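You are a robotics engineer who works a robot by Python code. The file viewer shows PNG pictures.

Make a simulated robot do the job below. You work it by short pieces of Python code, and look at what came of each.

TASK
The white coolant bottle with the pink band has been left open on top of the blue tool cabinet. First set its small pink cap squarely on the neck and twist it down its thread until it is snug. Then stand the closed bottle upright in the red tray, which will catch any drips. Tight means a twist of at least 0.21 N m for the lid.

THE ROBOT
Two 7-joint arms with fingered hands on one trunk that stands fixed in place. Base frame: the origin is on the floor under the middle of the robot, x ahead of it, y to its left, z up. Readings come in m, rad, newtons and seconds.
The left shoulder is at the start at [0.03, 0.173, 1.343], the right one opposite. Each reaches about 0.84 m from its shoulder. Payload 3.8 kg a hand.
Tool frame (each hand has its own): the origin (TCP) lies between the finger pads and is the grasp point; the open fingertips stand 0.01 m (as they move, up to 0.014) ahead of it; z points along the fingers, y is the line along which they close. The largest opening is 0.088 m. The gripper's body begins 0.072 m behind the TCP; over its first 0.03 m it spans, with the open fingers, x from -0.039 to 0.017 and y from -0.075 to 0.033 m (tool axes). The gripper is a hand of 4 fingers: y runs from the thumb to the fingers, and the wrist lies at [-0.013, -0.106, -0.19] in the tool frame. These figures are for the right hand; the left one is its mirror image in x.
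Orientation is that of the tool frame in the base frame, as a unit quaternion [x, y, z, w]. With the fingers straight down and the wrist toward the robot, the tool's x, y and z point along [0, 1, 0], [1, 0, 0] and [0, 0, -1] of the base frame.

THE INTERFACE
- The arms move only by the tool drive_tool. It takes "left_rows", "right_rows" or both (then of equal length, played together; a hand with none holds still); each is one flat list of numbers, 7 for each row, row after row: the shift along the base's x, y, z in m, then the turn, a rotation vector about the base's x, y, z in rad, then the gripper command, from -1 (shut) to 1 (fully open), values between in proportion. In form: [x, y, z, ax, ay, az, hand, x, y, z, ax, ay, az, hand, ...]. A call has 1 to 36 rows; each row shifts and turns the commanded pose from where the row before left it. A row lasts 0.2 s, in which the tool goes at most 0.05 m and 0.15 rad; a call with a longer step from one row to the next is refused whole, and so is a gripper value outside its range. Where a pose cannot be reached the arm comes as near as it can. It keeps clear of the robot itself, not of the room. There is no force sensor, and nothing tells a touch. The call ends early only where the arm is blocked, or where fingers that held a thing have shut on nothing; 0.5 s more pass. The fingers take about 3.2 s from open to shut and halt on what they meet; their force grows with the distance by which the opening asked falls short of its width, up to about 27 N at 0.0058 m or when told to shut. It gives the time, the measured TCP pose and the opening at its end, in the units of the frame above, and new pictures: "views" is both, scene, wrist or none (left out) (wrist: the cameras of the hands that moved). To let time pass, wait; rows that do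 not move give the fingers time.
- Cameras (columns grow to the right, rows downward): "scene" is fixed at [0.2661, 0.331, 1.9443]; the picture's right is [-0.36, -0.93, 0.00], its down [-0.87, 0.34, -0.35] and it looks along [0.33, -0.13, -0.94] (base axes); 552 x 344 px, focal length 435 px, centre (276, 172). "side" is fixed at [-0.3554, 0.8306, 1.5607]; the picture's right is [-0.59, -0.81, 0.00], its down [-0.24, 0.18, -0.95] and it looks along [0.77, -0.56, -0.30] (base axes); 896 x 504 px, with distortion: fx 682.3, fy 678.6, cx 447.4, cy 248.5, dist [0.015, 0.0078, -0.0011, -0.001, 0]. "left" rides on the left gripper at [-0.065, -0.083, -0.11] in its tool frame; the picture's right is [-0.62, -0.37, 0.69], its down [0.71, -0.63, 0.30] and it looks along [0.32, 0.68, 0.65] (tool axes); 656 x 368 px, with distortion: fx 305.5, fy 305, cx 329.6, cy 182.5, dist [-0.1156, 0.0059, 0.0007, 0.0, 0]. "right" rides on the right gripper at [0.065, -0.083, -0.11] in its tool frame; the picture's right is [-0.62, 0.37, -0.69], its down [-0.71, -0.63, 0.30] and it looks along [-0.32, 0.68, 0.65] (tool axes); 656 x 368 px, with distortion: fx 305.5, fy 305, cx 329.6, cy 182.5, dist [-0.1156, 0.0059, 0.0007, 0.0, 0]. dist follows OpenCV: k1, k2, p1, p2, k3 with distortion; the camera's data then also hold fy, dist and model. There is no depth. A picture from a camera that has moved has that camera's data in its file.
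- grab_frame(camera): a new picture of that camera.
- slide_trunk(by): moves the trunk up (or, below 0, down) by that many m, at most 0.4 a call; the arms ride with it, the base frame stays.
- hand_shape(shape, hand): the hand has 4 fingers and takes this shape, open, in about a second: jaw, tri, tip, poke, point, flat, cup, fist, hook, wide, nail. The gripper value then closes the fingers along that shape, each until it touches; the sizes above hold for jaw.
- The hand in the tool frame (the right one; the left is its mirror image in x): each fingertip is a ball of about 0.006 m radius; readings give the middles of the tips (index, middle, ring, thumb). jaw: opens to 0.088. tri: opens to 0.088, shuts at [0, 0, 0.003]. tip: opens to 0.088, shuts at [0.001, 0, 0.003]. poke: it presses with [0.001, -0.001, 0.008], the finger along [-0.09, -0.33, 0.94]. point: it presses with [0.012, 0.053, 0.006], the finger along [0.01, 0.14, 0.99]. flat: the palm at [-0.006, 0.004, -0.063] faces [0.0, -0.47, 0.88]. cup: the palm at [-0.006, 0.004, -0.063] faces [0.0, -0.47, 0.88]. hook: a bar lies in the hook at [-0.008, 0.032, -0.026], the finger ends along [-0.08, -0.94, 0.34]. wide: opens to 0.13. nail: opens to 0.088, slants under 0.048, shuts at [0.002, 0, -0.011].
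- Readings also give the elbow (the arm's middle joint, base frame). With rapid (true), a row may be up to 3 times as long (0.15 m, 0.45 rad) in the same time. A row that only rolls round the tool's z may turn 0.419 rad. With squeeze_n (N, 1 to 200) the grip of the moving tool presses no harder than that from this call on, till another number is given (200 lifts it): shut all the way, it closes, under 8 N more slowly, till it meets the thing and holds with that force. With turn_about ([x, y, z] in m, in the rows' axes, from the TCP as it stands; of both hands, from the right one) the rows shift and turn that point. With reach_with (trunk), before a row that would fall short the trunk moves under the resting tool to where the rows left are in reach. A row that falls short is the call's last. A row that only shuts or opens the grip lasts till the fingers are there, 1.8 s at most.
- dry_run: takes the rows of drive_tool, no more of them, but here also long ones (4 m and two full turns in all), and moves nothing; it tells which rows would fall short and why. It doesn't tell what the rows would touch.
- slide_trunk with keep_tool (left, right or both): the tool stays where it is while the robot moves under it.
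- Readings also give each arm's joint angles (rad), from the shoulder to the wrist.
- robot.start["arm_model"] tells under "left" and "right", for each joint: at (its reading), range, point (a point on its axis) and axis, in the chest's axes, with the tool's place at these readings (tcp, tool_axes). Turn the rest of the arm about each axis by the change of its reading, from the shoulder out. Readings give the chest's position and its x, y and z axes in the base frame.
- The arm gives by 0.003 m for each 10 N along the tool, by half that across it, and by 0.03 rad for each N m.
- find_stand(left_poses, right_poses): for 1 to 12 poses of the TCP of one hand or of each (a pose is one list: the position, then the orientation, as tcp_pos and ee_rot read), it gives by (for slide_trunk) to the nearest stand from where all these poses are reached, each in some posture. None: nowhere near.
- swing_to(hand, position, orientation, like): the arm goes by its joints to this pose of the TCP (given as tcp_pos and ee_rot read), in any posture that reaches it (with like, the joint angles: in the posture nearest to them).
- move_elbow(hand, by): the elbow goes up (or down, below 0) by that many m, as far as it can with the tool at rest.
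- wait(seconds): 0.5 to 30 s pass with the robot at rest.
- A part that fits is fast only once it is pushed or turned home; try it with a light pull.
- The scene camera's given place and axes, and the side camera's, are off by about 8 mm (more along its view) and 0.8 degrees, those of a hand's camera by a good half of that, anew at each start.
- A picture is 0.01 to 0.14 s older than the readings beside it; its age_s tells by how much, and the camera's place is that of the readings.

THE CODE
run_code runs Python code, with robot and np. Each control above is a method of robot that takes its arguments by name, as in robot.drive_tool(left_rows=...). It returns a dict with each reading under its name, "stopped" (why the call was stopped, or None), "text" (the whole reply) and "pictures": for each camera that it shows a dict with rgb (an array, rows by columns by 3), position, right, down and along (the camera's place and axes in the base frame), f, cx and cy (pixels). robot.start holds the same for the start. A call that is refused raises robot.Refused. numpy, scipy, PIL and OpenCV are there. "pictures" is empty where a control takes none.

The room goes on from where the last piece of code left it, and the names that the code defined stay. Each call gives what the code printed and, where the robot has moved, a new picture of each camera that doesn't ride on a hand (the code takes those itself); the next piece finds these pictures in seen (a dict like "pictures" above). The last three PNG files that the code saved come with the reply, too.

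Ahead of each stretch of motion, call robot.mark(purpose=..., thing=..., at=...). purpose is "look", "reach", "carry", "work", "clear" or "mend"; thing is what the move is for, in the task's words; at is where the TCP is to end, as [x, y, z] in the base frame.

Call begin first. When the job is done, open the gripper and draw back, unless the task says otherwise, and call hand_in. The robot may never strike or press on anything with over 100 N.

Request:
begin()

```text
The code runs in /workdir/runs/start0.
time: 0.0
left_tcp_pos: [0.4047, 0.4644, 1.3198]
left_ee_rot: [0.707, 0.707, 0.0, 0.0]
left_finger_gap: 0.0876
left_shape: jaw
left_fingertips: [[-0.0049, 0.0491, 0.0023], [0.0082, 0.0497, 0.0034], [0.0231, 0.0495, 0.0002], [0.0003, -0.05, 0.0008]]
left_joint angles: [0.679, 0.072, -0.024, 1.812, 0.337, 0.583, -1.037]
left_elbow: [0.0735, 0.3196, 1.6308]
right_tcp_pos: [0.519, 0.0249, 1.3558]
right_ee_rot: [0.707, 0.707, 0.0, 0.0]
right_finger_gap: 0.0876
right_shape: jaw
right_fingertips: [[0.0049, 0.0487, 0.0021], [-0.0091, 0.0496, 0.0029], [-0.0234, 0.0495, 0.0001], [-0.0002, -0.05, 0.0007]]
right_joint angles: [-0.833, 0.534, -0.365, 1.655, -0.684, 0.665, 0.916]
right_elbow: [0.1685, -0.1369, 1.6364]
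trunk travel left (down, up): [-0.35, 0.24]
chest position: [0.0004, -0.0006, 1.3425]
chest axes: [[1.0, -0.0002, -0.0002], [0.0002, 1.0, -0.0001], [0.0002, 0.0001, 1.0]]
at 0 s; pictures: scene, side
```

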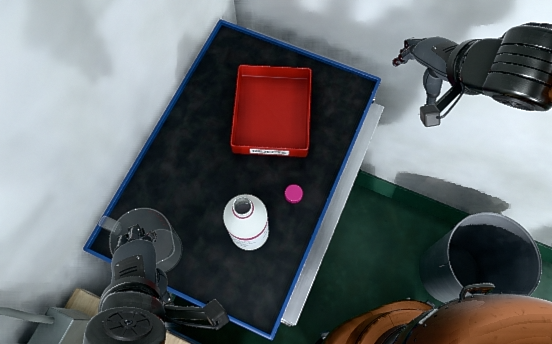

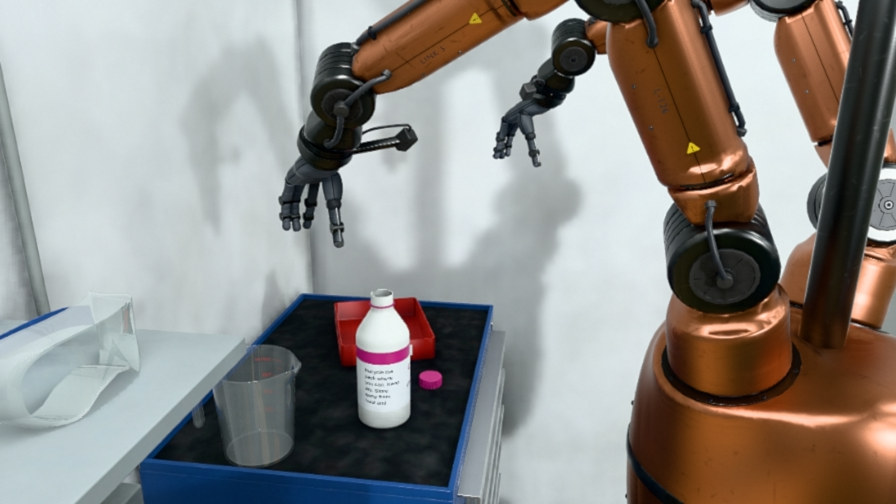

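```python
from PIL import Image
import cv2, json
print(robot.start.keys())
print(robot.start['arm_model'])
P={}
for c in ['scene','side','left','right']:
    r=robot.grab_frame(camera=c)
    P[c]=r['pictures'][c]
    print(c,{k:v for k,v in P[c].items() if k!='rgb'})
    Image.fromarray(P[c]['rgb']).save(f'{c}0.png')
def crop(p,box,s,name):
    im=Image.fromarray(p['rgb']).crop(box); im=im.resize((im.width*s,im.height*s),Image.BICUBIC); im.save(name)
crop(P['scene'],(200,150,330,270),8,'a.png')
crop(P['side'],(320,270,470,440),6,'b.png')
```

```text
dict_keys(['stopped', 'text', 'time', 'left_tcp_pos', 'left_ee_rot', 'left_finger_gap', 'left_shape', 'left_fingertips', 'left_joint angles', 'left_elbow', 'right_tcp_pos', 'right_ee_rot', 'right_finger_gap', 'right_shape', 'right_fingertips', 'right_joint angles', 'right_elbow', 'trunk travel left (down, up)', 'chest position', 'chest axes', 'pictures', 'arm_model'])
{'left': {'at': [0.67911, 0.07086, -0.02356, 1.81095, 0.33598, 0.58242, -1.03725], 'range': [[-2.25147, 2.25147], [-1.46608, 2.05949], [-2.56563, 2.56563], [0.03491, 2.56563], [-2.86234, 2.86234], [-2.00713, 2.00713], [-3.00197, 3.00197]], 'point': [[0.0297, 0.1191, -0.1483], [0.0297, 0.1733, 0.0003], [0.035, 0.2104, 0.0895], [0.0744, 0.3176, 0.2873], [0.1519, 0.3808, 0.2692], [0.2989, 0.4766, 0.1683], [0.341, 0.4766, 0.1124]], 'axis': [[-0.0002, 0.3428, 0.9394], [-0.6281, 0.7309, -0.2669], [-0.0549, -0.3837, -0.9219], [-0.6462, 0.7174, -0.2601], [-0.7263, -0.4735, 0.4984], [-0.6874, 0.5088, -0.5183], [-0.602, 0.0001, 0.7985]], 'slides': [False, False, False, False, False, False, False], 'tcp': [0.4048, 0.464, -0.0214], 'tool_axes': [[0.0002, 1.0, 0.0], [1.0, -0.0002, 0.0002], [0.0002, 0.0, -1.0]]}, 'right': {'at': [-0.832, 0.53372, -0.36442, 1.65457, -0.68347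, 0.66532, 0.9163], 'range': [[-2.25147, 2.25147], [-1.46608, 2.05949], [-2.56563, 2.56563], [0.03491, 2.56563], [-2.86234, 2.86234], [-2.00713, 2.00713], [-3.00197, 3.00197]], 'point': [[0.0297, -0.1194, -0.1483], [0.0297, -0.1736, 0.0002], [0.0628, -0.168, 0.0909], [0.1687, -0.1373, 0.2911], [0.2569, -0.0872, 0.285], [0.4134, 0.0119, 0.2036], [0.4556, 0.0119, 0.1477]], 'axis': [[0.0002, 0.343, -0.9393], [-0.7393, 0.6325, 0.2308], [0.3424, 0.058, 0.9378], [-0.4841, 0.8663, 0.1232], [0.7738, 0.4896, -0.402], [-0.6334, 0.609, -0.4775], [0.602, -0.0001, -0.7985]], 'slides': [False, False, False, False, False, False, False], 'tcp': [0.5194, 0.0245, 0.0138], 'tool_axes': [[0.0003, 1.0, 0.0001], [1.0, -0.0003, 0.0002], [0.0002, 0.0001, -1.0]]}}
scene {'position': array([0.2661, 0.331 , 1.9443]), 'right': array([-0.3645, -0.9312,  0.    ]), 'down': array([-0.8713,  0.341 , -0.353 ]), 'along': array([ 0.3288, -0.1287, -0.9356]), 'f': 435.0, 'cx': 276.0, 'cy': 172.0, 'age_s': 0.105}
side {'position': array([-0.3554,  0.8306,  1.5607]), 'right': array([-0.5908, -0.8068,  0.    ]), 'down': array([-0.2441,  0.1788, -0.9531]), 'along': array([ 0.769 , -0.5631, -0.3026]), 'f': 682.3, 'cx': 447.4, 'cy': 248.5, 'fy': 678.6, 'dist': array([ 0.015 ,  0.0078, -0.0011, -0.001 ,  0.    ]), 'model': 'radial', 'age_s': 0.1}
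left {'position': array([0.3226, 0.3985, 1.4316]), 'right': array([-0.3674, -0.6194, -0.6938]), 'down': array([-0.6304,  0.7144, -0.3039]), 'along': array([ 0.6838,  0.3257, -0.6529]), 'f': 305.5, 'cx': 329.6, 'cy': 182.5, 'fy': 305.0, 'dist': array([-0.1156,  0.0059,  0.0007,  0.    ,  0.    ]), 'model': 'radial', 'age_s': 0.078}
right {'position': array([0.438 , 0.0913, 1.4655]), 'right': array([ 0.3674, -0.6197,  0.6936]), 'down': array([-0.6309, -0.7139, -0.3037]), 'along': array([ 0.6834, -0.326 , -0.6533]), 'f': 305.5, 'cx': 329.6, 'cy': 182.5, 'fy': 305.0, 'dist': array([-0.1156,  0.0059,  0.0007,  0.    ,  0.    ]), 'model': 'radial', 'age_s': 0.082}
at 0 s; pictures: right0.png, a.png, b.png
```

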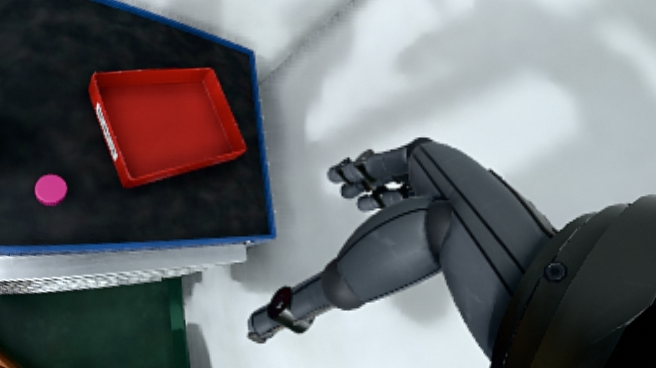

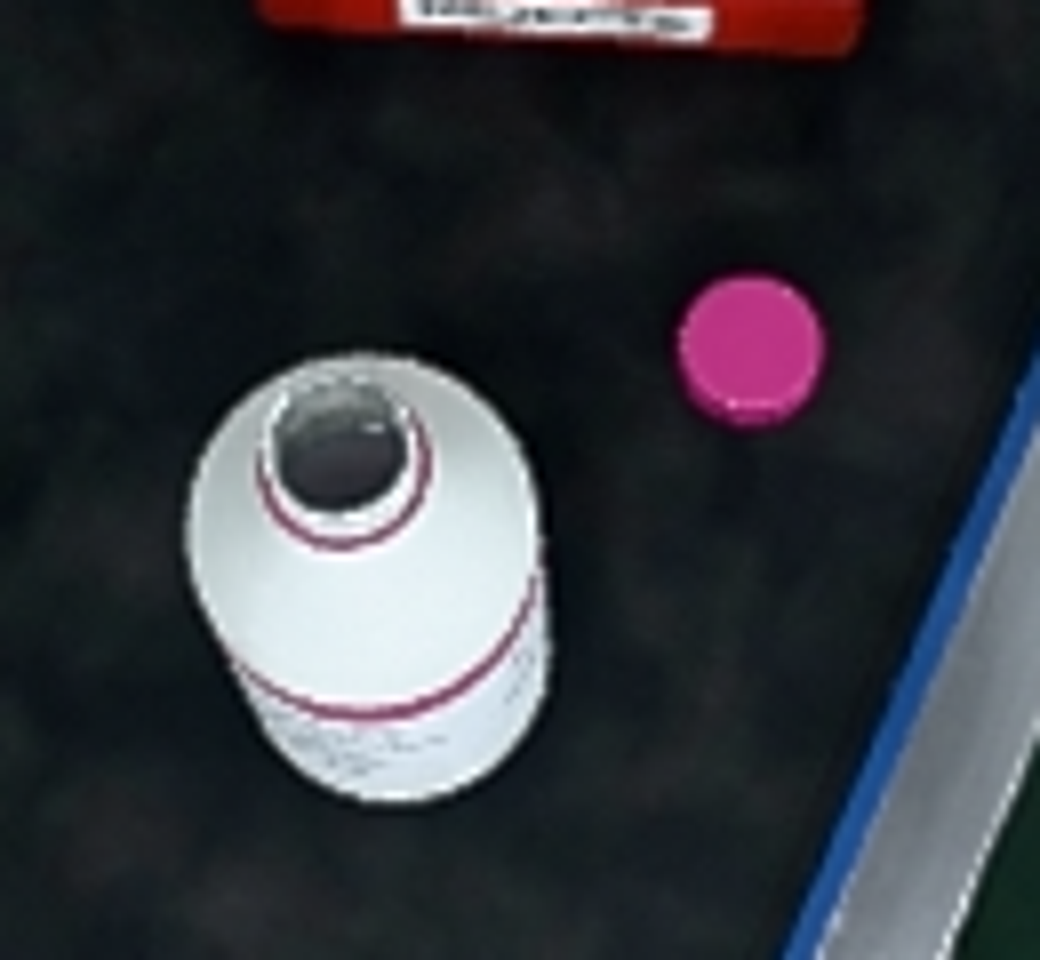

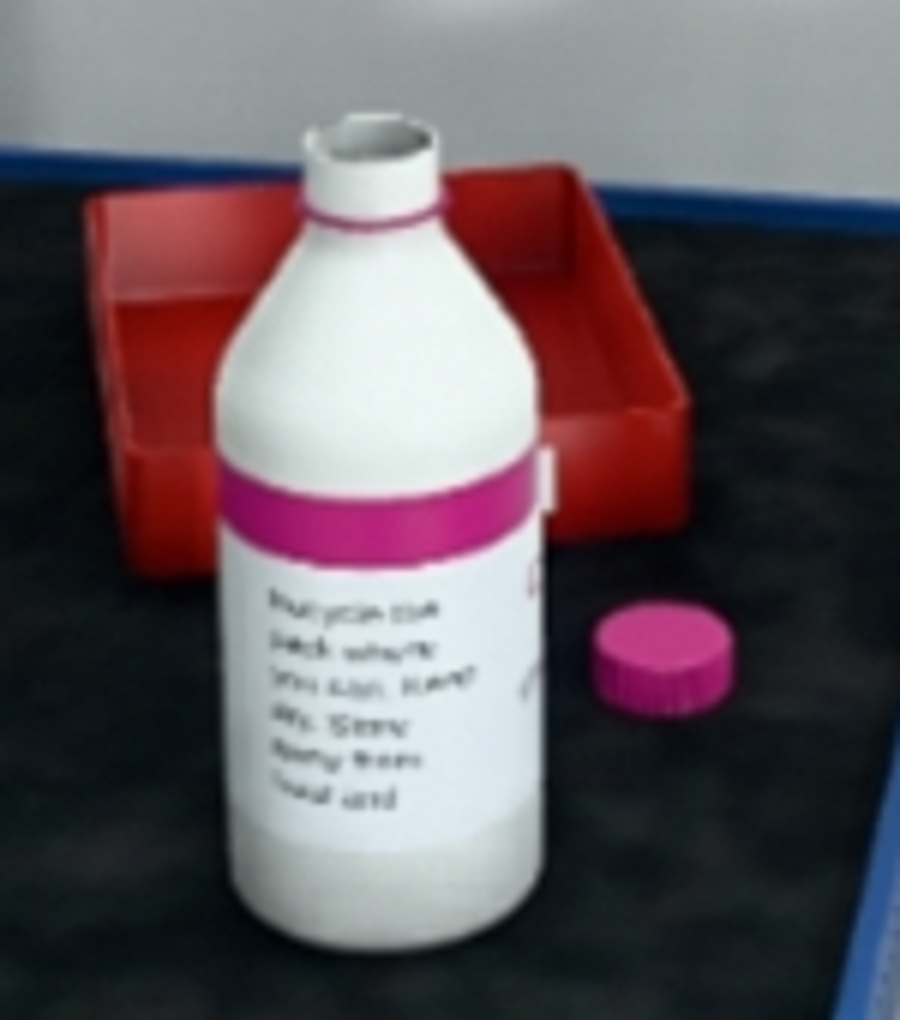

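```python
crop(P['left'],(0,0,656,368),2,'a.png')
crop(P['right'],(0,0,330,300),4,'b.png')
crop(P['scene'],(60,0,440,344),3,'c.png')
```

```text
at 0 s; pictures: a.png, b.png, c.png
```

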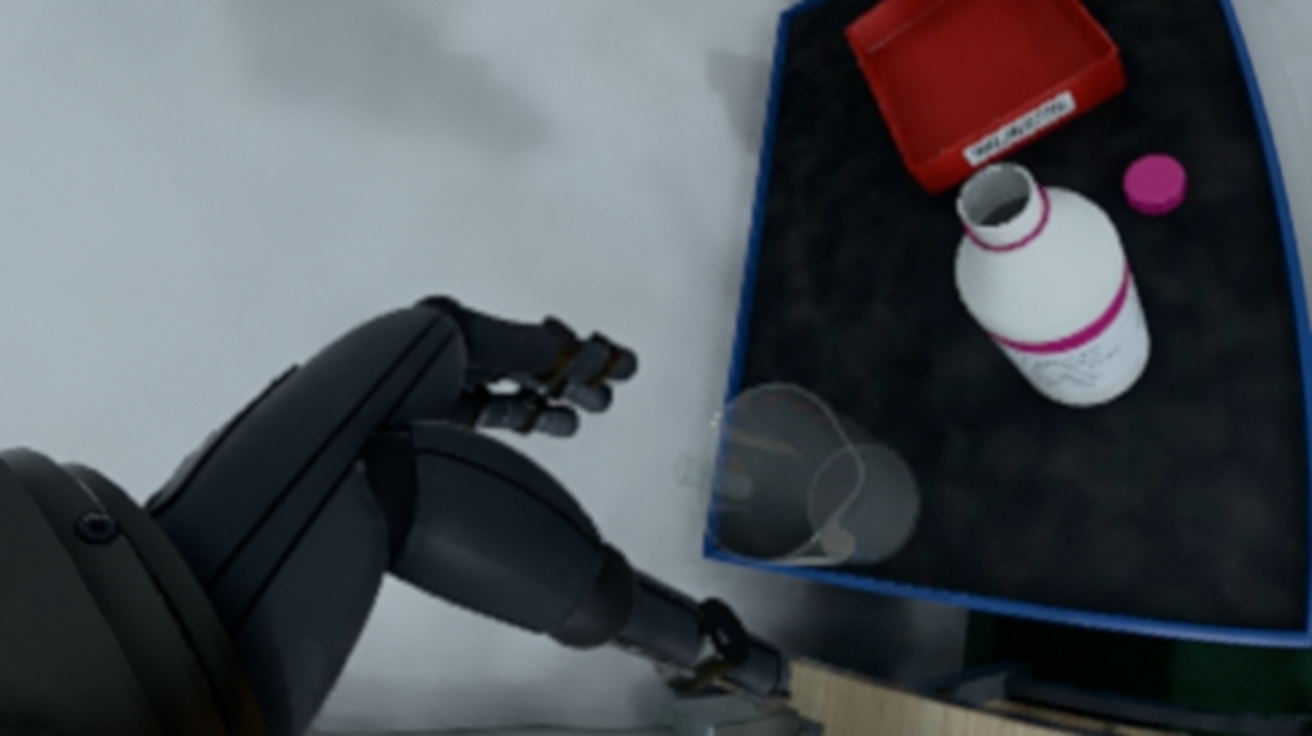

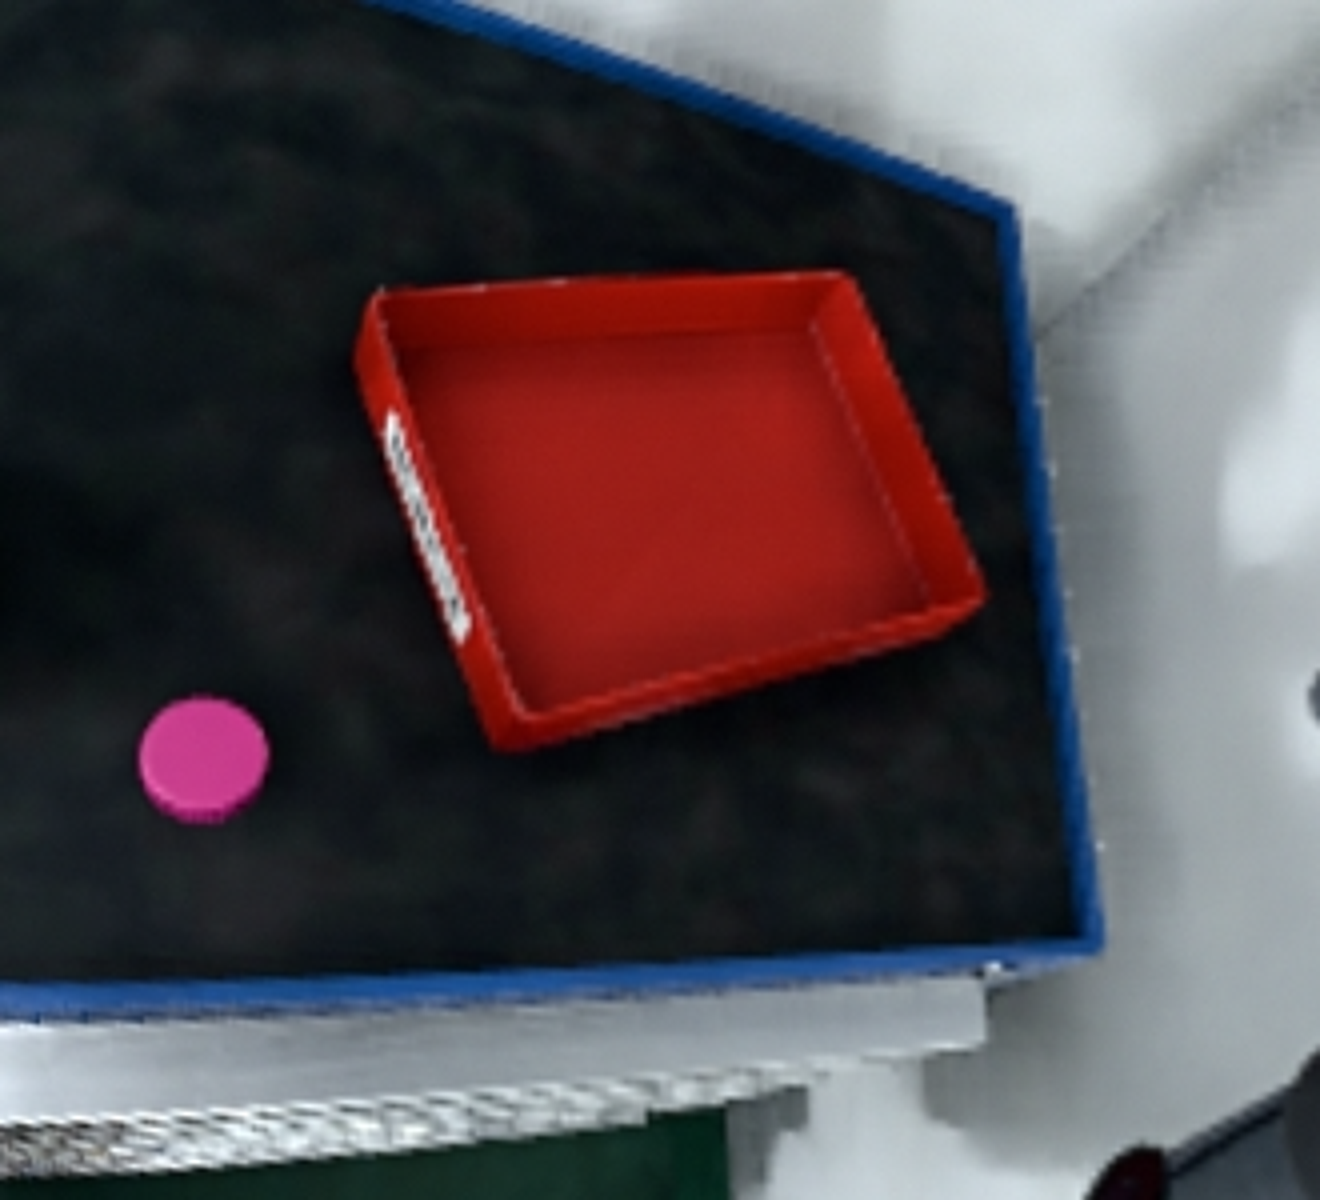

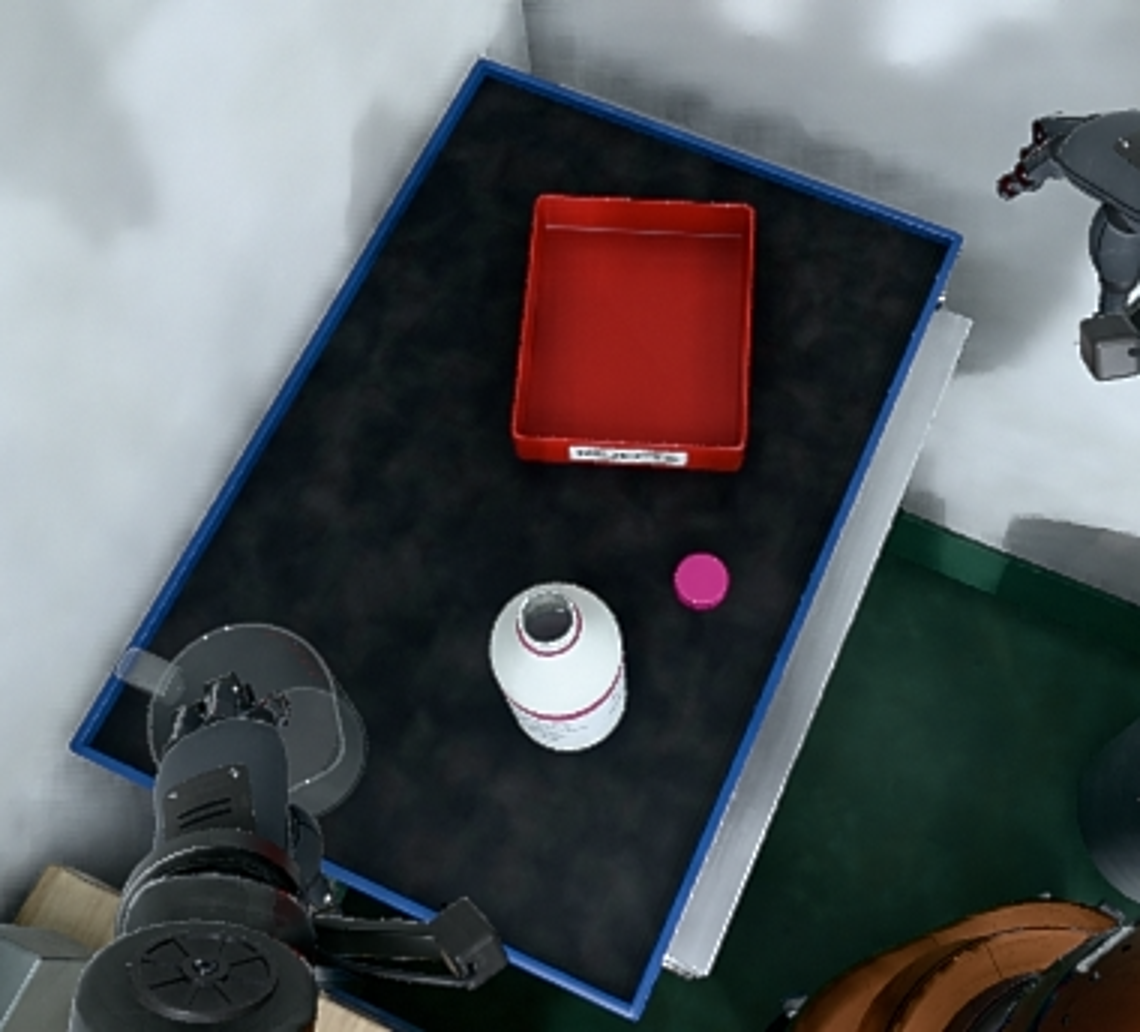

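```python
from PIL import ImageDraw
from scipy.spatial.transform import Rotation as Rot
from scipy.optimize import least_squares
def proj(p,X):
    X=np.atleast_2d(X)-p['position']
    x=X@p['right']/(X@p['along']); y=X@p['down']/(X@p['along'])
    d=p.get('dist')
    if d is not None:
        r2=x*x+y*y; k=1+d[0]*r2+d[1]*r2**2+d[4]*r2**3
        x,y=x*k+2*d[2]*x*y+d[3]*(r2+2*x*x), y*k+d[2]*(r2+2*y*y)+2*d[3]*x*y
    return np.stack([p['cx']+p['f']*x,p['cy']+p.get('fy',p['f'])*y],-1)
def ray(p,uv):
    K=np.array([[p['f'],0,p['cx']],[0,p.get('fy',p['f']),p['cy']],[0,0,1.]])
    d=p.get('dist'); d=np.zeros(5) if d is None else np.array(d,float)
    x,y=cv2.undistortPointsIter(np.array([[uv]],float),K,d,None,None,(3,100,1e-9))[0,0]
    v=x*p['right']+y*p['down']+p['along']; return v/np.linalg.norm(v)
def tri(obs):
    A=np.zeros((3,3));b=np.zeros(3)
    for p,uv in obs:
        v=ray(p,uv);M=np.eye(3)-np.outer(v,v);A+=M;b+=M@p['position']
    X=np.linalg.solve(A,b); return X,[np.round(proj(p,X)[0]-uv,1) for p,uv in obs]
def onz(p,uv,z):
    v=ray(p,uv);return p['position']+v*(z-p['position'][2])/v[2]
def tiles(items,name,h=14,s=10,cols=5):
    n=len(items);rows=(n+cols-1)//cols;W=2*h*s
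    out=Image.new('RGB',(cols*W,rows*W))
    for i,(p,uv,lab) in enumerate(items):
        u,v=int(round(uv[0])),int(round(uv[1]))
        im=Image.fromarray(p['rgb']).crop((u-h,v-h,u+h,v+h)).resize((W,W),Image.BICUBIC)
        im=im.point(lambda a:255*(a/255)**0.7)
        d=ImageDraw.Draw(im);cx,cy=(uv[0]-u+h)*s,(uv[1]-v+h)*s
        d.line([cx-6,cy,cx+6,cy],fill='yellow');d.line([cx,cy-6,cx,cy+6],fill='yellow');d.text((3,3),f'{lab} {uv[0]:.1f},{uv[1]:.1f}',fill='lime')
        d.rectangle([0,0,W-1,W-1],outline='white')
        out.paste(im,((i%cols)*W,(i//cols)*W))
    out.save(name)
O={'cap':{'scene':(293.9,192.75),'side':(430.7,376.2),'left':(577.5,89.5),'right':(51,188.25)},
'neck':{'scene':(242.5,205.9),'side':(382,293),'left':(498,97.5)},
'A':{'scene':(221,20),'side':(302,293),'left':(391,7),'right':(254,51.5)},
'B':{'scene':(380.5,79),'side':(493,305.5),'right':(275.5,237)},
'C':{'scene':(83.5,249.5),'side':(140,464),'left':(352,278.5)},
'D':{'scene':(272.5,340),'side':(455,492)},
'T1':{'scene':(239.5,65.5),'side':(334.5,303),'right':(95,73)},
'T2':{'scene':(311,68),'side':(415,297.5),'right':(212.5,68)},
'T3':{'scene':(309,149.5),'side':(434.5,337.5),'right':(246,149),'left':(558.5,24)},
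'T4':{'scene':(231,144.5),'side':(339,344),'right':(131,180),'left':(423.5,15)},
}
# tray corners: resolve right camera's labelling
O['T4']['right']=(95,73);O['T1']['right']=(212.5,68);O['T2']['right']=(246,149);O['T3']['right']=(131,180)
for k,o in O.items():
    print(k,*tri([(P[c],uv) for c,uv in o.items()]))
it=[(P[c],uv,k+' '+c) for k,o in O.items() for c,uv in o.items()]
tiles(it[:19],'a.png');tiles(it[19:],'b.png')
S=robot.start
it=[]
for h in ['left','right']:
    R=Rot.from_quat(S[h+'_ee_rot']);T=np.array(S[h+'_tcp_pos'])+R.apply(S[h+'_fingertips'])
    for c in ['scene','side',h]:
        for i in [0,1,2,3]:
            if c=='scene' and h=='left':continue
            it.append((P[c],proj(P[c],T[i])[0],f'{h}{i} {c}'))
tiles(it,'c.png',cols=4)
```

```text
cap [0.54759493 0.19672181 0.96564327] [array([-8.4,  2.3]), array([4.4, 0.9]), array([ 5.3, -6.6]), array([ 4. , -0.1])]
neck [0.50317002 0.32124923 1.16833768] [array([-8.3,  0.7]), array([3.7, 2.2]), array([ 7.1, -9.9])]
A [1.09403638 0.19763266 0.95151961] [array([-8.4,  3.3]), array([2.8, 2.1]), array([ 3.7, -5.1]), array([ 3.9, -0.7])]
B [ 0.7556755  -0.13152494  0.95765925] [array([-8.5,  3.2]), array([ 6.2, -0.5]), array([6.5, 0.6])]
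C [0.5918464  0.68333285 0.96289536] [array([-5.8,  3.6]), array([ 2.5, -1.1]), array([ 3.4, -4.8])]
D [0.26783996 0.34869841 0.95976029] [array([-4.6, -1.4]), array([7.4, 0.1])]
T1 [0.90388419 0.19990578 0.99391483] [array([-6.5,  3.2]), array([ 5.5, -0. ]), array([5.6, 0.8])]
T2 [0.82943714 0.03647301 0.9933076 ] [array([-8.1,  4.1]), array([ 6. , -0.4]), array([7.3, 0.7])]
T3 [0.62695167 0.13045943 0.99464375] [array([-9.7,  2.5]), array([4.9, 0.6]), array([ 5.9, -0.3]), array([ 5.9, -5.6])]
T4 [0.69572318 0.28451084 1.05304686] [array([-5.2, -6. ]), array([ 11.4, -26.2]), array([ 10.2, -16.5]), array([29.5, 41. ])]
at 0 s; pictures: a.png, b.png, c.png
```

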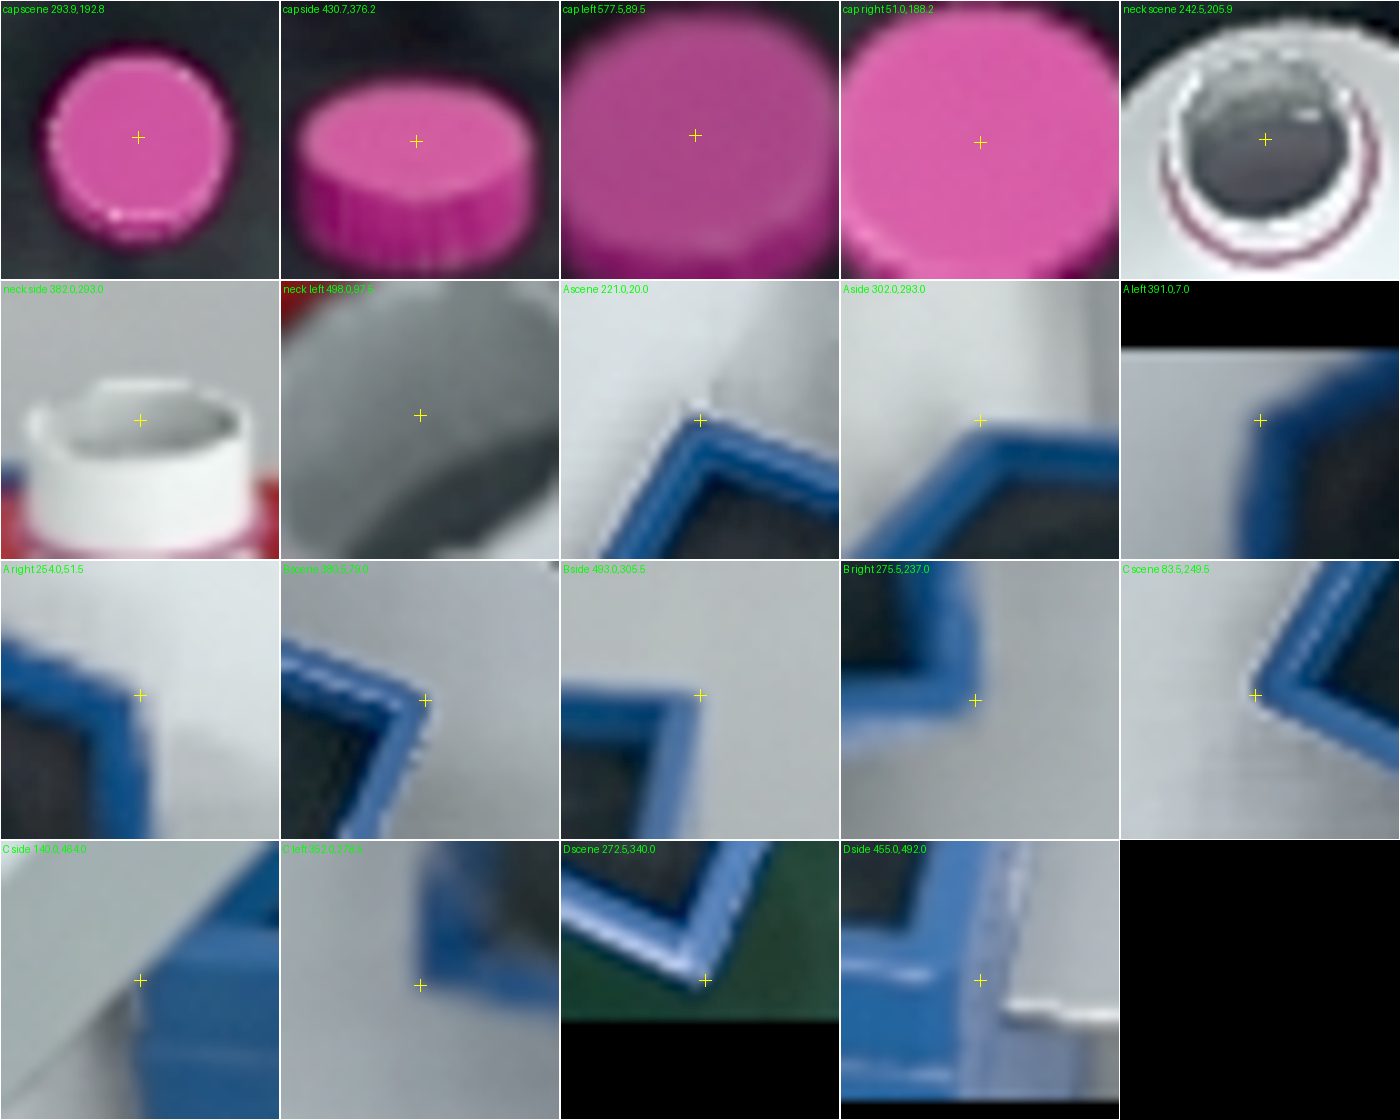

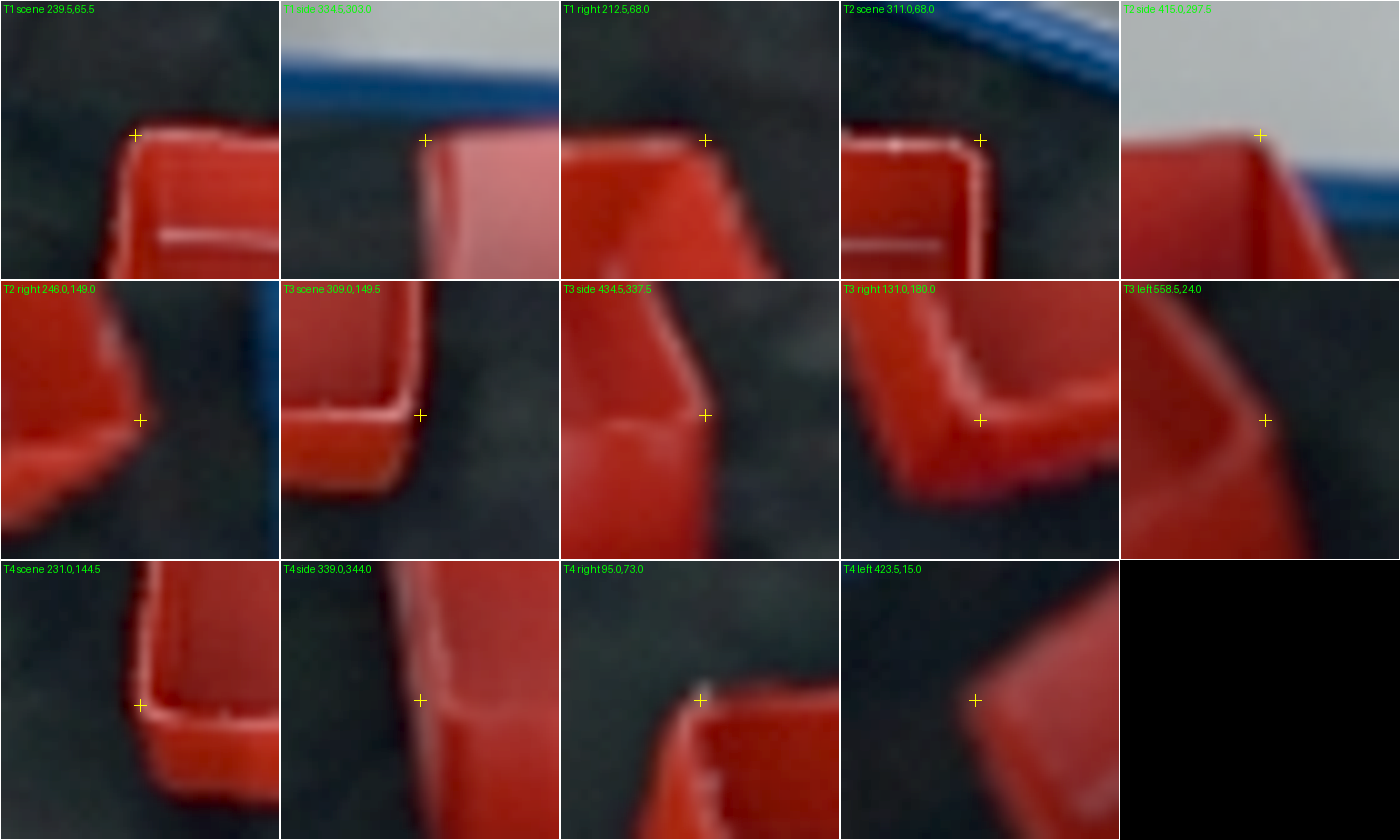

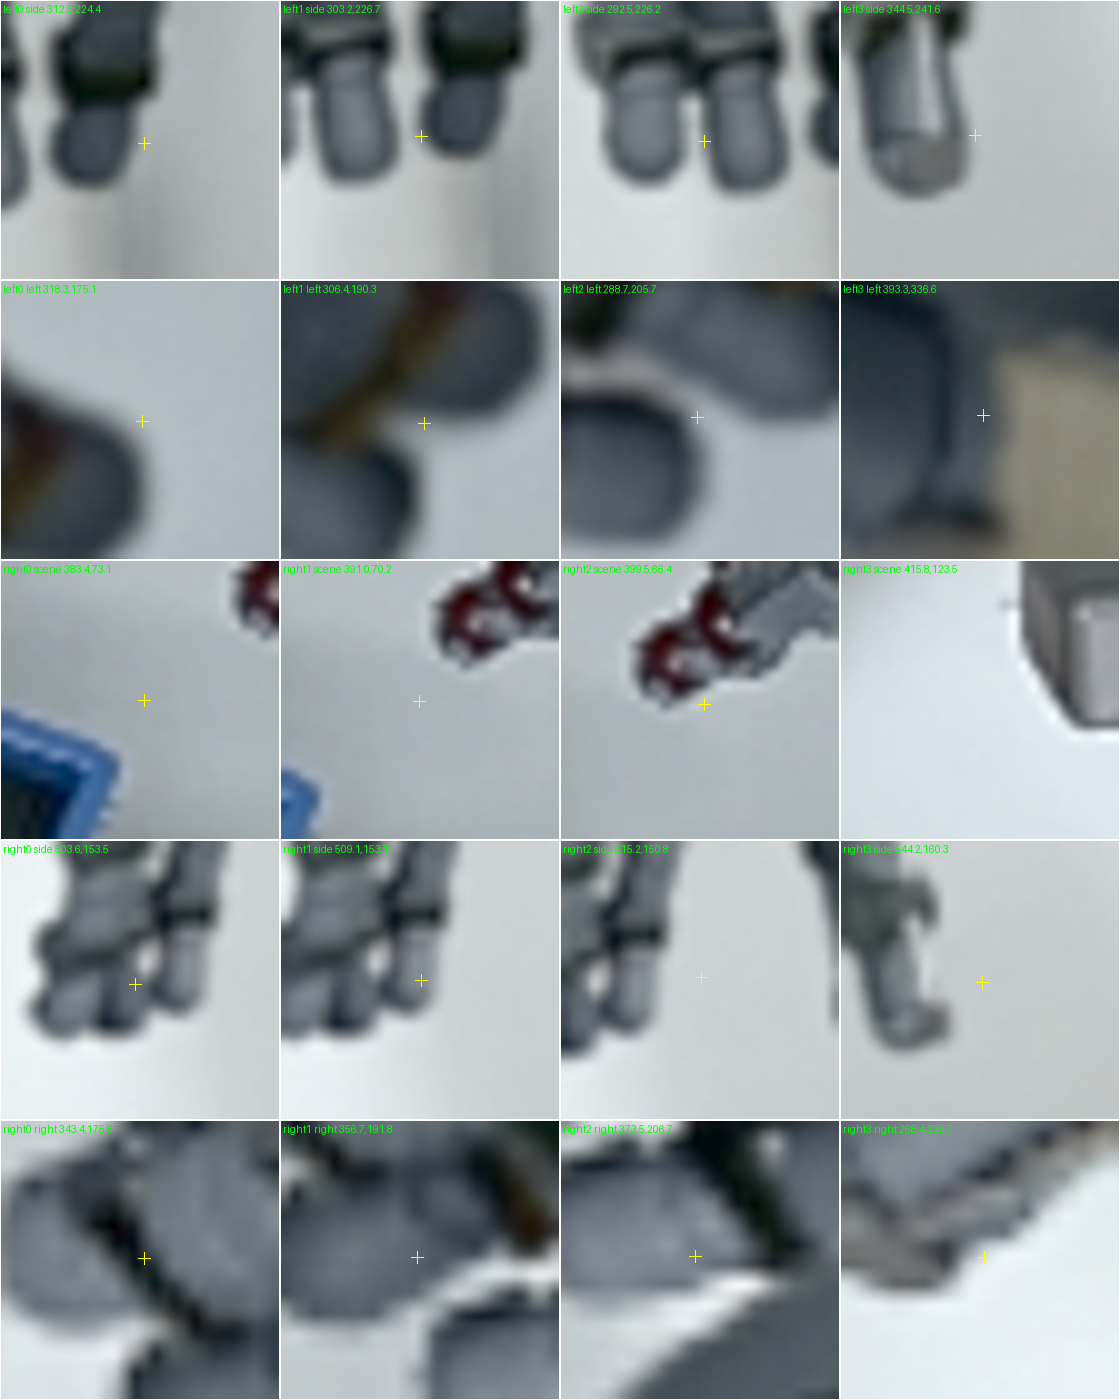

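```python
def view(p,box,s,name,pts=(),curves=(),g=0.75):
    im=Image.fromarray(p['rgb']).crop(box); im=im.resize((im.width*s,im.height*s),Image.BICUBIC).point(lambda a:255*(a/255)**g)
    d=ImageDraw.Draw(im)
    for uv in pts:
        cx,cy=(uv[0]-box[0])*s,(uv[1]-box[1])*s
        d.line([cx-6,cy,cx+6,cy],fill='yellow');d.line([cx,cy-6,cx,cy+6],fill='yellow')
    for c in curves:
        for uv in c:
            cx,cy=(uv[0]-box[0])*s,(uv[1]-box[1])*s
            d.ellipse([cx-1,cy-1,cx+1,cy+1],fill='lime')
    im.save(name)
def tipsW(S,h):
    return np.array(S[h+'_tcp_pos'])+Rot.from_quat(S[h+'_ee_rot']).apply(S[h+'_fingertips'])
view(P['left'],(220,140,420,368),5,'a.png',proj(P['left'],tipsW(S,'left')),g=0.6)
view(P['right'],(230,130,430,358),5,'b.png',proj(P['right'],tipsW(S,'right')),g=0.6)
view(P['scene'],(370,20,480,140),8,'c.png',proj(P['scene'],tipsW(S,'right')),g=0.6)
```

```text
at 0 s; pictures: a.png, b.png, c.png
```

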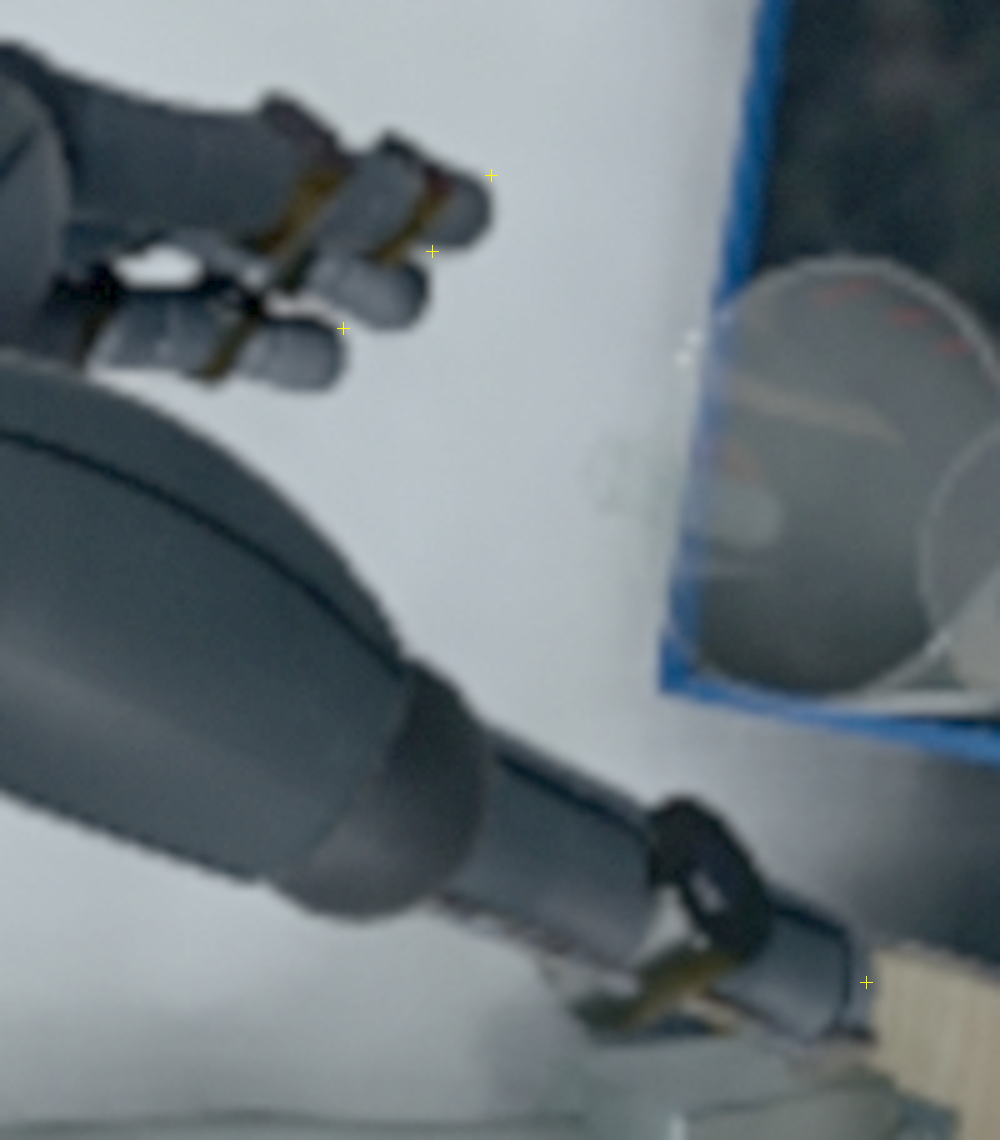

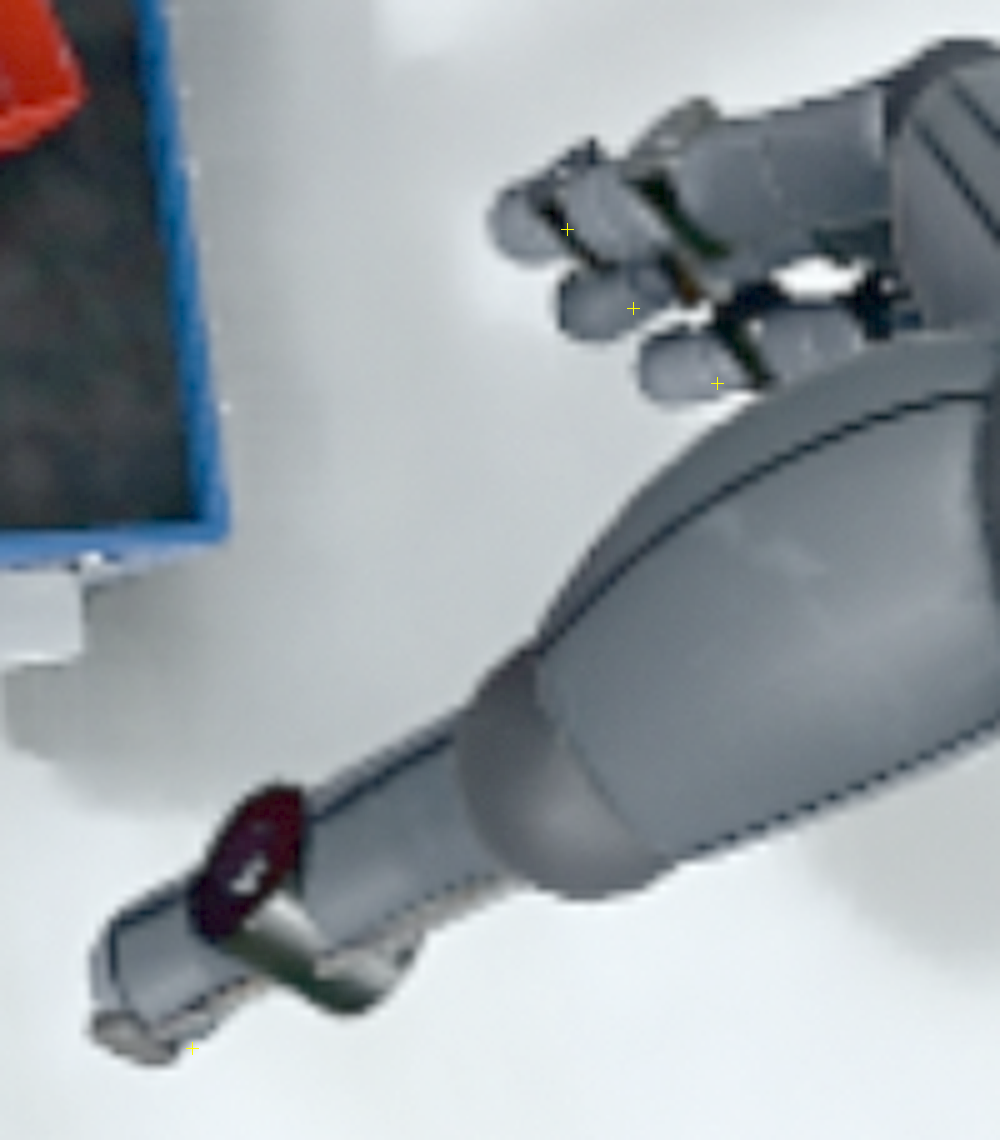

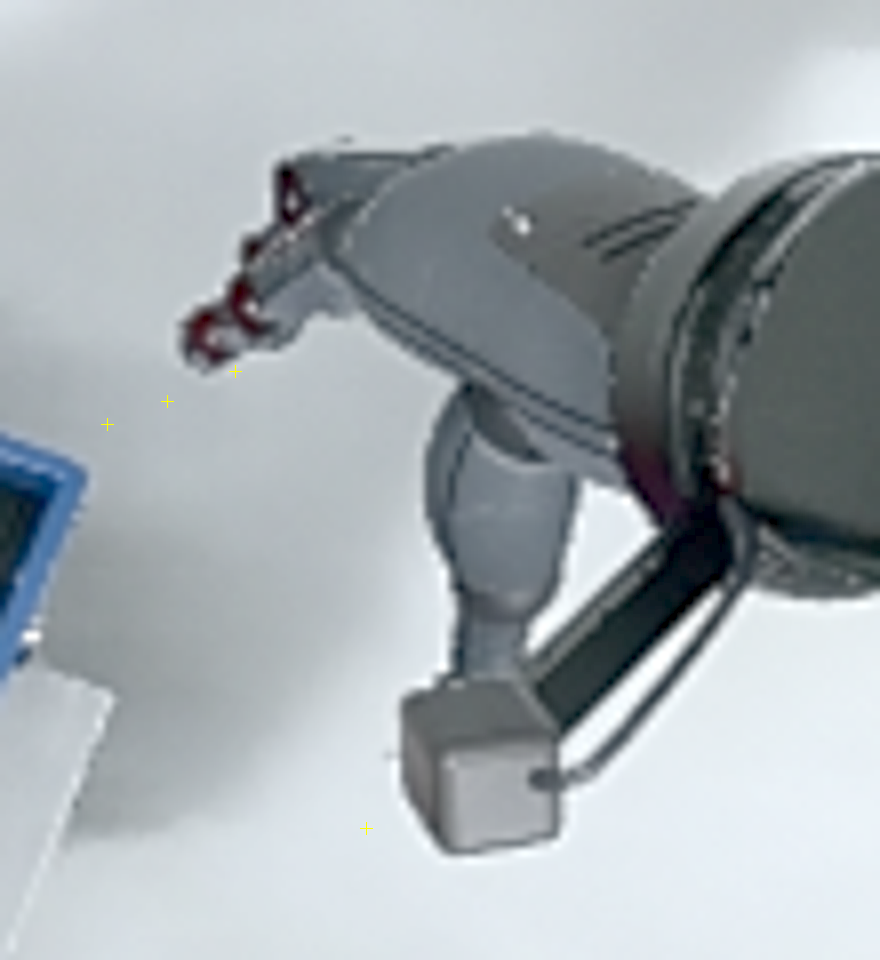

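```python
O['T1']['left']=O['T4'].pop('left')
O['C'].pop('side'); O['D']['side']=(452.5,490.5); O['T4']['side']=(340.5,345.5); O['T4']['right']=(94,73.3);O['T4']['scene']=(231.3,145.5);O['T3']['scene']=(308,149.5);O['T1']['scene']=(239.3,65.2)
O['A']['right']=(253.3,51.5);O['A']['side']=(301.5,293.5);O['B']['side']=(493,305);O['B']['right']=(276,238)
CAMS=['scene','side','left','right']
def corr(p,x):
    q=dict(p);M=np.stack([p['right'],p['down'],p['along']],1)
    u,_,vt=np.linalg.svd(M);M=u@vt
    q['position']=p['position']+M@x[:3];M=M@Rot.from_rotvec(x[3:]).as_matrix()
    q['right'],q['down'],q['along']=M.T;return q
OBS=[(k,c,P[c],np.array(uv),0.5 if k in('cap','neck') else 0.9) for k,o in O.items() for c,uv in o.items()]
TL,TR=tipsW(S,'left'),tipsW(S,'right')
KN=[]
for X,uv in zip(TL,[(307.2,224.6),(296.9,227.2),(286.9,226.6),(338.7,243)]):KN.append((X,'side',P['side'],np.array(uv),0.7))
for X,uv in zip(TR,[(496.3,155.8),(501.9,155.5),(507.8,153.6),(536.8,163.8)]):KN.append((X,'side',P['side'],np.array(uv),0.7))
for X,uv,s in zip(TL,[(451,209),(389,292),(308,353),(815,975)],[1.2,1.2,1.2,4]):KN.append((X,'left',P['left'],np.array(uv)/5+[220,140],s))
for X,uv,s in zip(TR,[(529,222),(596,303),(679,367),(150,985)],[1.2,1.2,1.2,4]):KN.append((X,'right',P['right'],np.array(uv)/5+[230,130],s))
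KN.append((TR[0],'scene',P['scene'],np.array([205,345])/8+[370,20],1.2))
def BA():
    global CX,PT
    names=sorted({o[0] for o in OBS})
    X0=[tri([(o[2],o[3]) for o in OBS if o[0]==n])[0] for n in names]
    sg=np.array([[.006,.006,.01,.01,.01,.01]]*2+[[.003,.003,.004,.006,.006,.006]]*2)
    def f(x,det=False):
        cx=x[:24].reshape(4,6);X=dict(zip(names,x[24:].reshape(-1,3)));r=[(cx/sg).ravel()]
        for k,c,p,uv,s in OBS+KN:
            e=proj(corr(p,cx[CAMS.index(c)]),X[k] if isinstance(k,str) else k)[0]-uv;r.append(e/s)
            if det and np.abs(e/s).max()>1.3:print(k,c,e.round(1))
        for g in (['A','B','C','D'],['T1','T2','T3','T4']):
            z=np.array([X[k][2] for k in g]);r.append((z-z.mean())/0.001)
        return np.concatenate(r)
    s=least_squares(f,np.r_[np.zeros(24),np.ravel(X0)],x_scale=0.01,loss='soft_l1',f_scale=2)
    f(s.x,True);CX=dict(zip(CAMS,s.x[:24].reshape(4,6)));PT=dict(zip(names,s.x[24:].reshape(-1,3)))
    sd=np.sqrt(np.diag(np.linalg.inv(s.jac.T@s.jac)))[24:].reshape(-1,3)
    print('cost',s.cost)
    for c in CAMS:print(c,CX[c].round(4))
    for n,d in zip(names,sd):print(n,PT[n].round(4),d.round(4))
np.set_printoptions(suppress=True,precision=4,linewidth=150)
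BA()
C={c:corr(P[c],CX[c]) for c in CAMS}
```

```text
[0.4544 0.4726 1.3164] left [ 0.8 -1.6]
cost 22.66230572607631
scene [-0.0066  0.0036  0.0163 -0.0102 -0.0106 -0.0025]
side [ 0.0002  0.0012 -0.0097  0.0031  0.0099 -0.004 ]
left [ 0.0041 -0.0027 -0.0079  0.0081  0.0078  0.0034]
right [ 0.004   0.0015 -0.0088  0.002   0.0002 -0.0048]
A [1.0623 0.2015 0.9684] [0.0052 0.0022 0.0027]
B [ 0.7394 -0.1203  0.9686] [0.0034 0.0028 0.0027]
C [0.5844 0.6807 0.9685] [0.0026 0.0027 0.0028]
D [0.2607 0.3573 0.9687] [0.0021 0.0019 0.0026]
T1 [0.8862 0.2062 1.0032] [0.0037 0.0018 0.0024]
T2 [0.8118 0.0459 1.0032] [0.0035 0.0022 0.0025]
T3 [0.6149 0.134  1.0034] [0.0022 0.0016 0.0023]
T4 [0.6902 0.2953 1.0028] [0.0026 0.0016 0.0024]
cap [0.5375 0.1984 0.9731] [0.0019 0.0014 0.0022]
neck [0.4909 0.3235 1.1776] [0.0013 0.0009 0.0013]
at 0 s; pictures: none, as the robot has not moved
```

```python
def circ(c,r,z,n=60):
    t=np.linspace(0,2*np.pi,n,endpoint=False);return np.stack([c[0]+r*np.cos(t),c[1]+r*np.sin(t),np.full(n,z)],1)
B=PT['neck'].copy();K=PT['cap'].copy()
def model():
    return [circ(B,.0172,B[2],40),circ(B,.0195,B[2]-.018,40),circ(B,.0415,1.097),circ(B,.0415,1.077),circ(B,.0415,0.962),circ(K,.0205,K[2],40),circ(K,.0205,K[2]-.017,40)]
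view(C['side'],(320,270,470,440),7,'a.png',curves=[proj(C['side'],m) for m in model()])
view(C['left'],(460,60,610,220),7,'b.png',curves=[proj(C['left'],m) for m in model()])
view(C['scene'],(200,170,320,260),9,'c.png',curves=[proj(C['scene'],m) for m in model()])
print('jug top',tri([(C['side'],(257,364)),(C['left'],(393,236)),(C['scene'],(141,240))]))
print('jug bot',tri([(C['side'],(259,446)),(C['left'],(432,252))]))
```

```text
jug top (array([0.5169, 0.5202, 1.101 ]), [array([0.2, 1.4]), array([-5.6,  0.5]), array([3.4, 0.2])])
jug bot (array([0.5204, 0.5249, 0.9647]), [array([1.1, 0.5]), array([-1.1, -0. ])])
at 0 s; pictures: a.png, b.png, c.png
```

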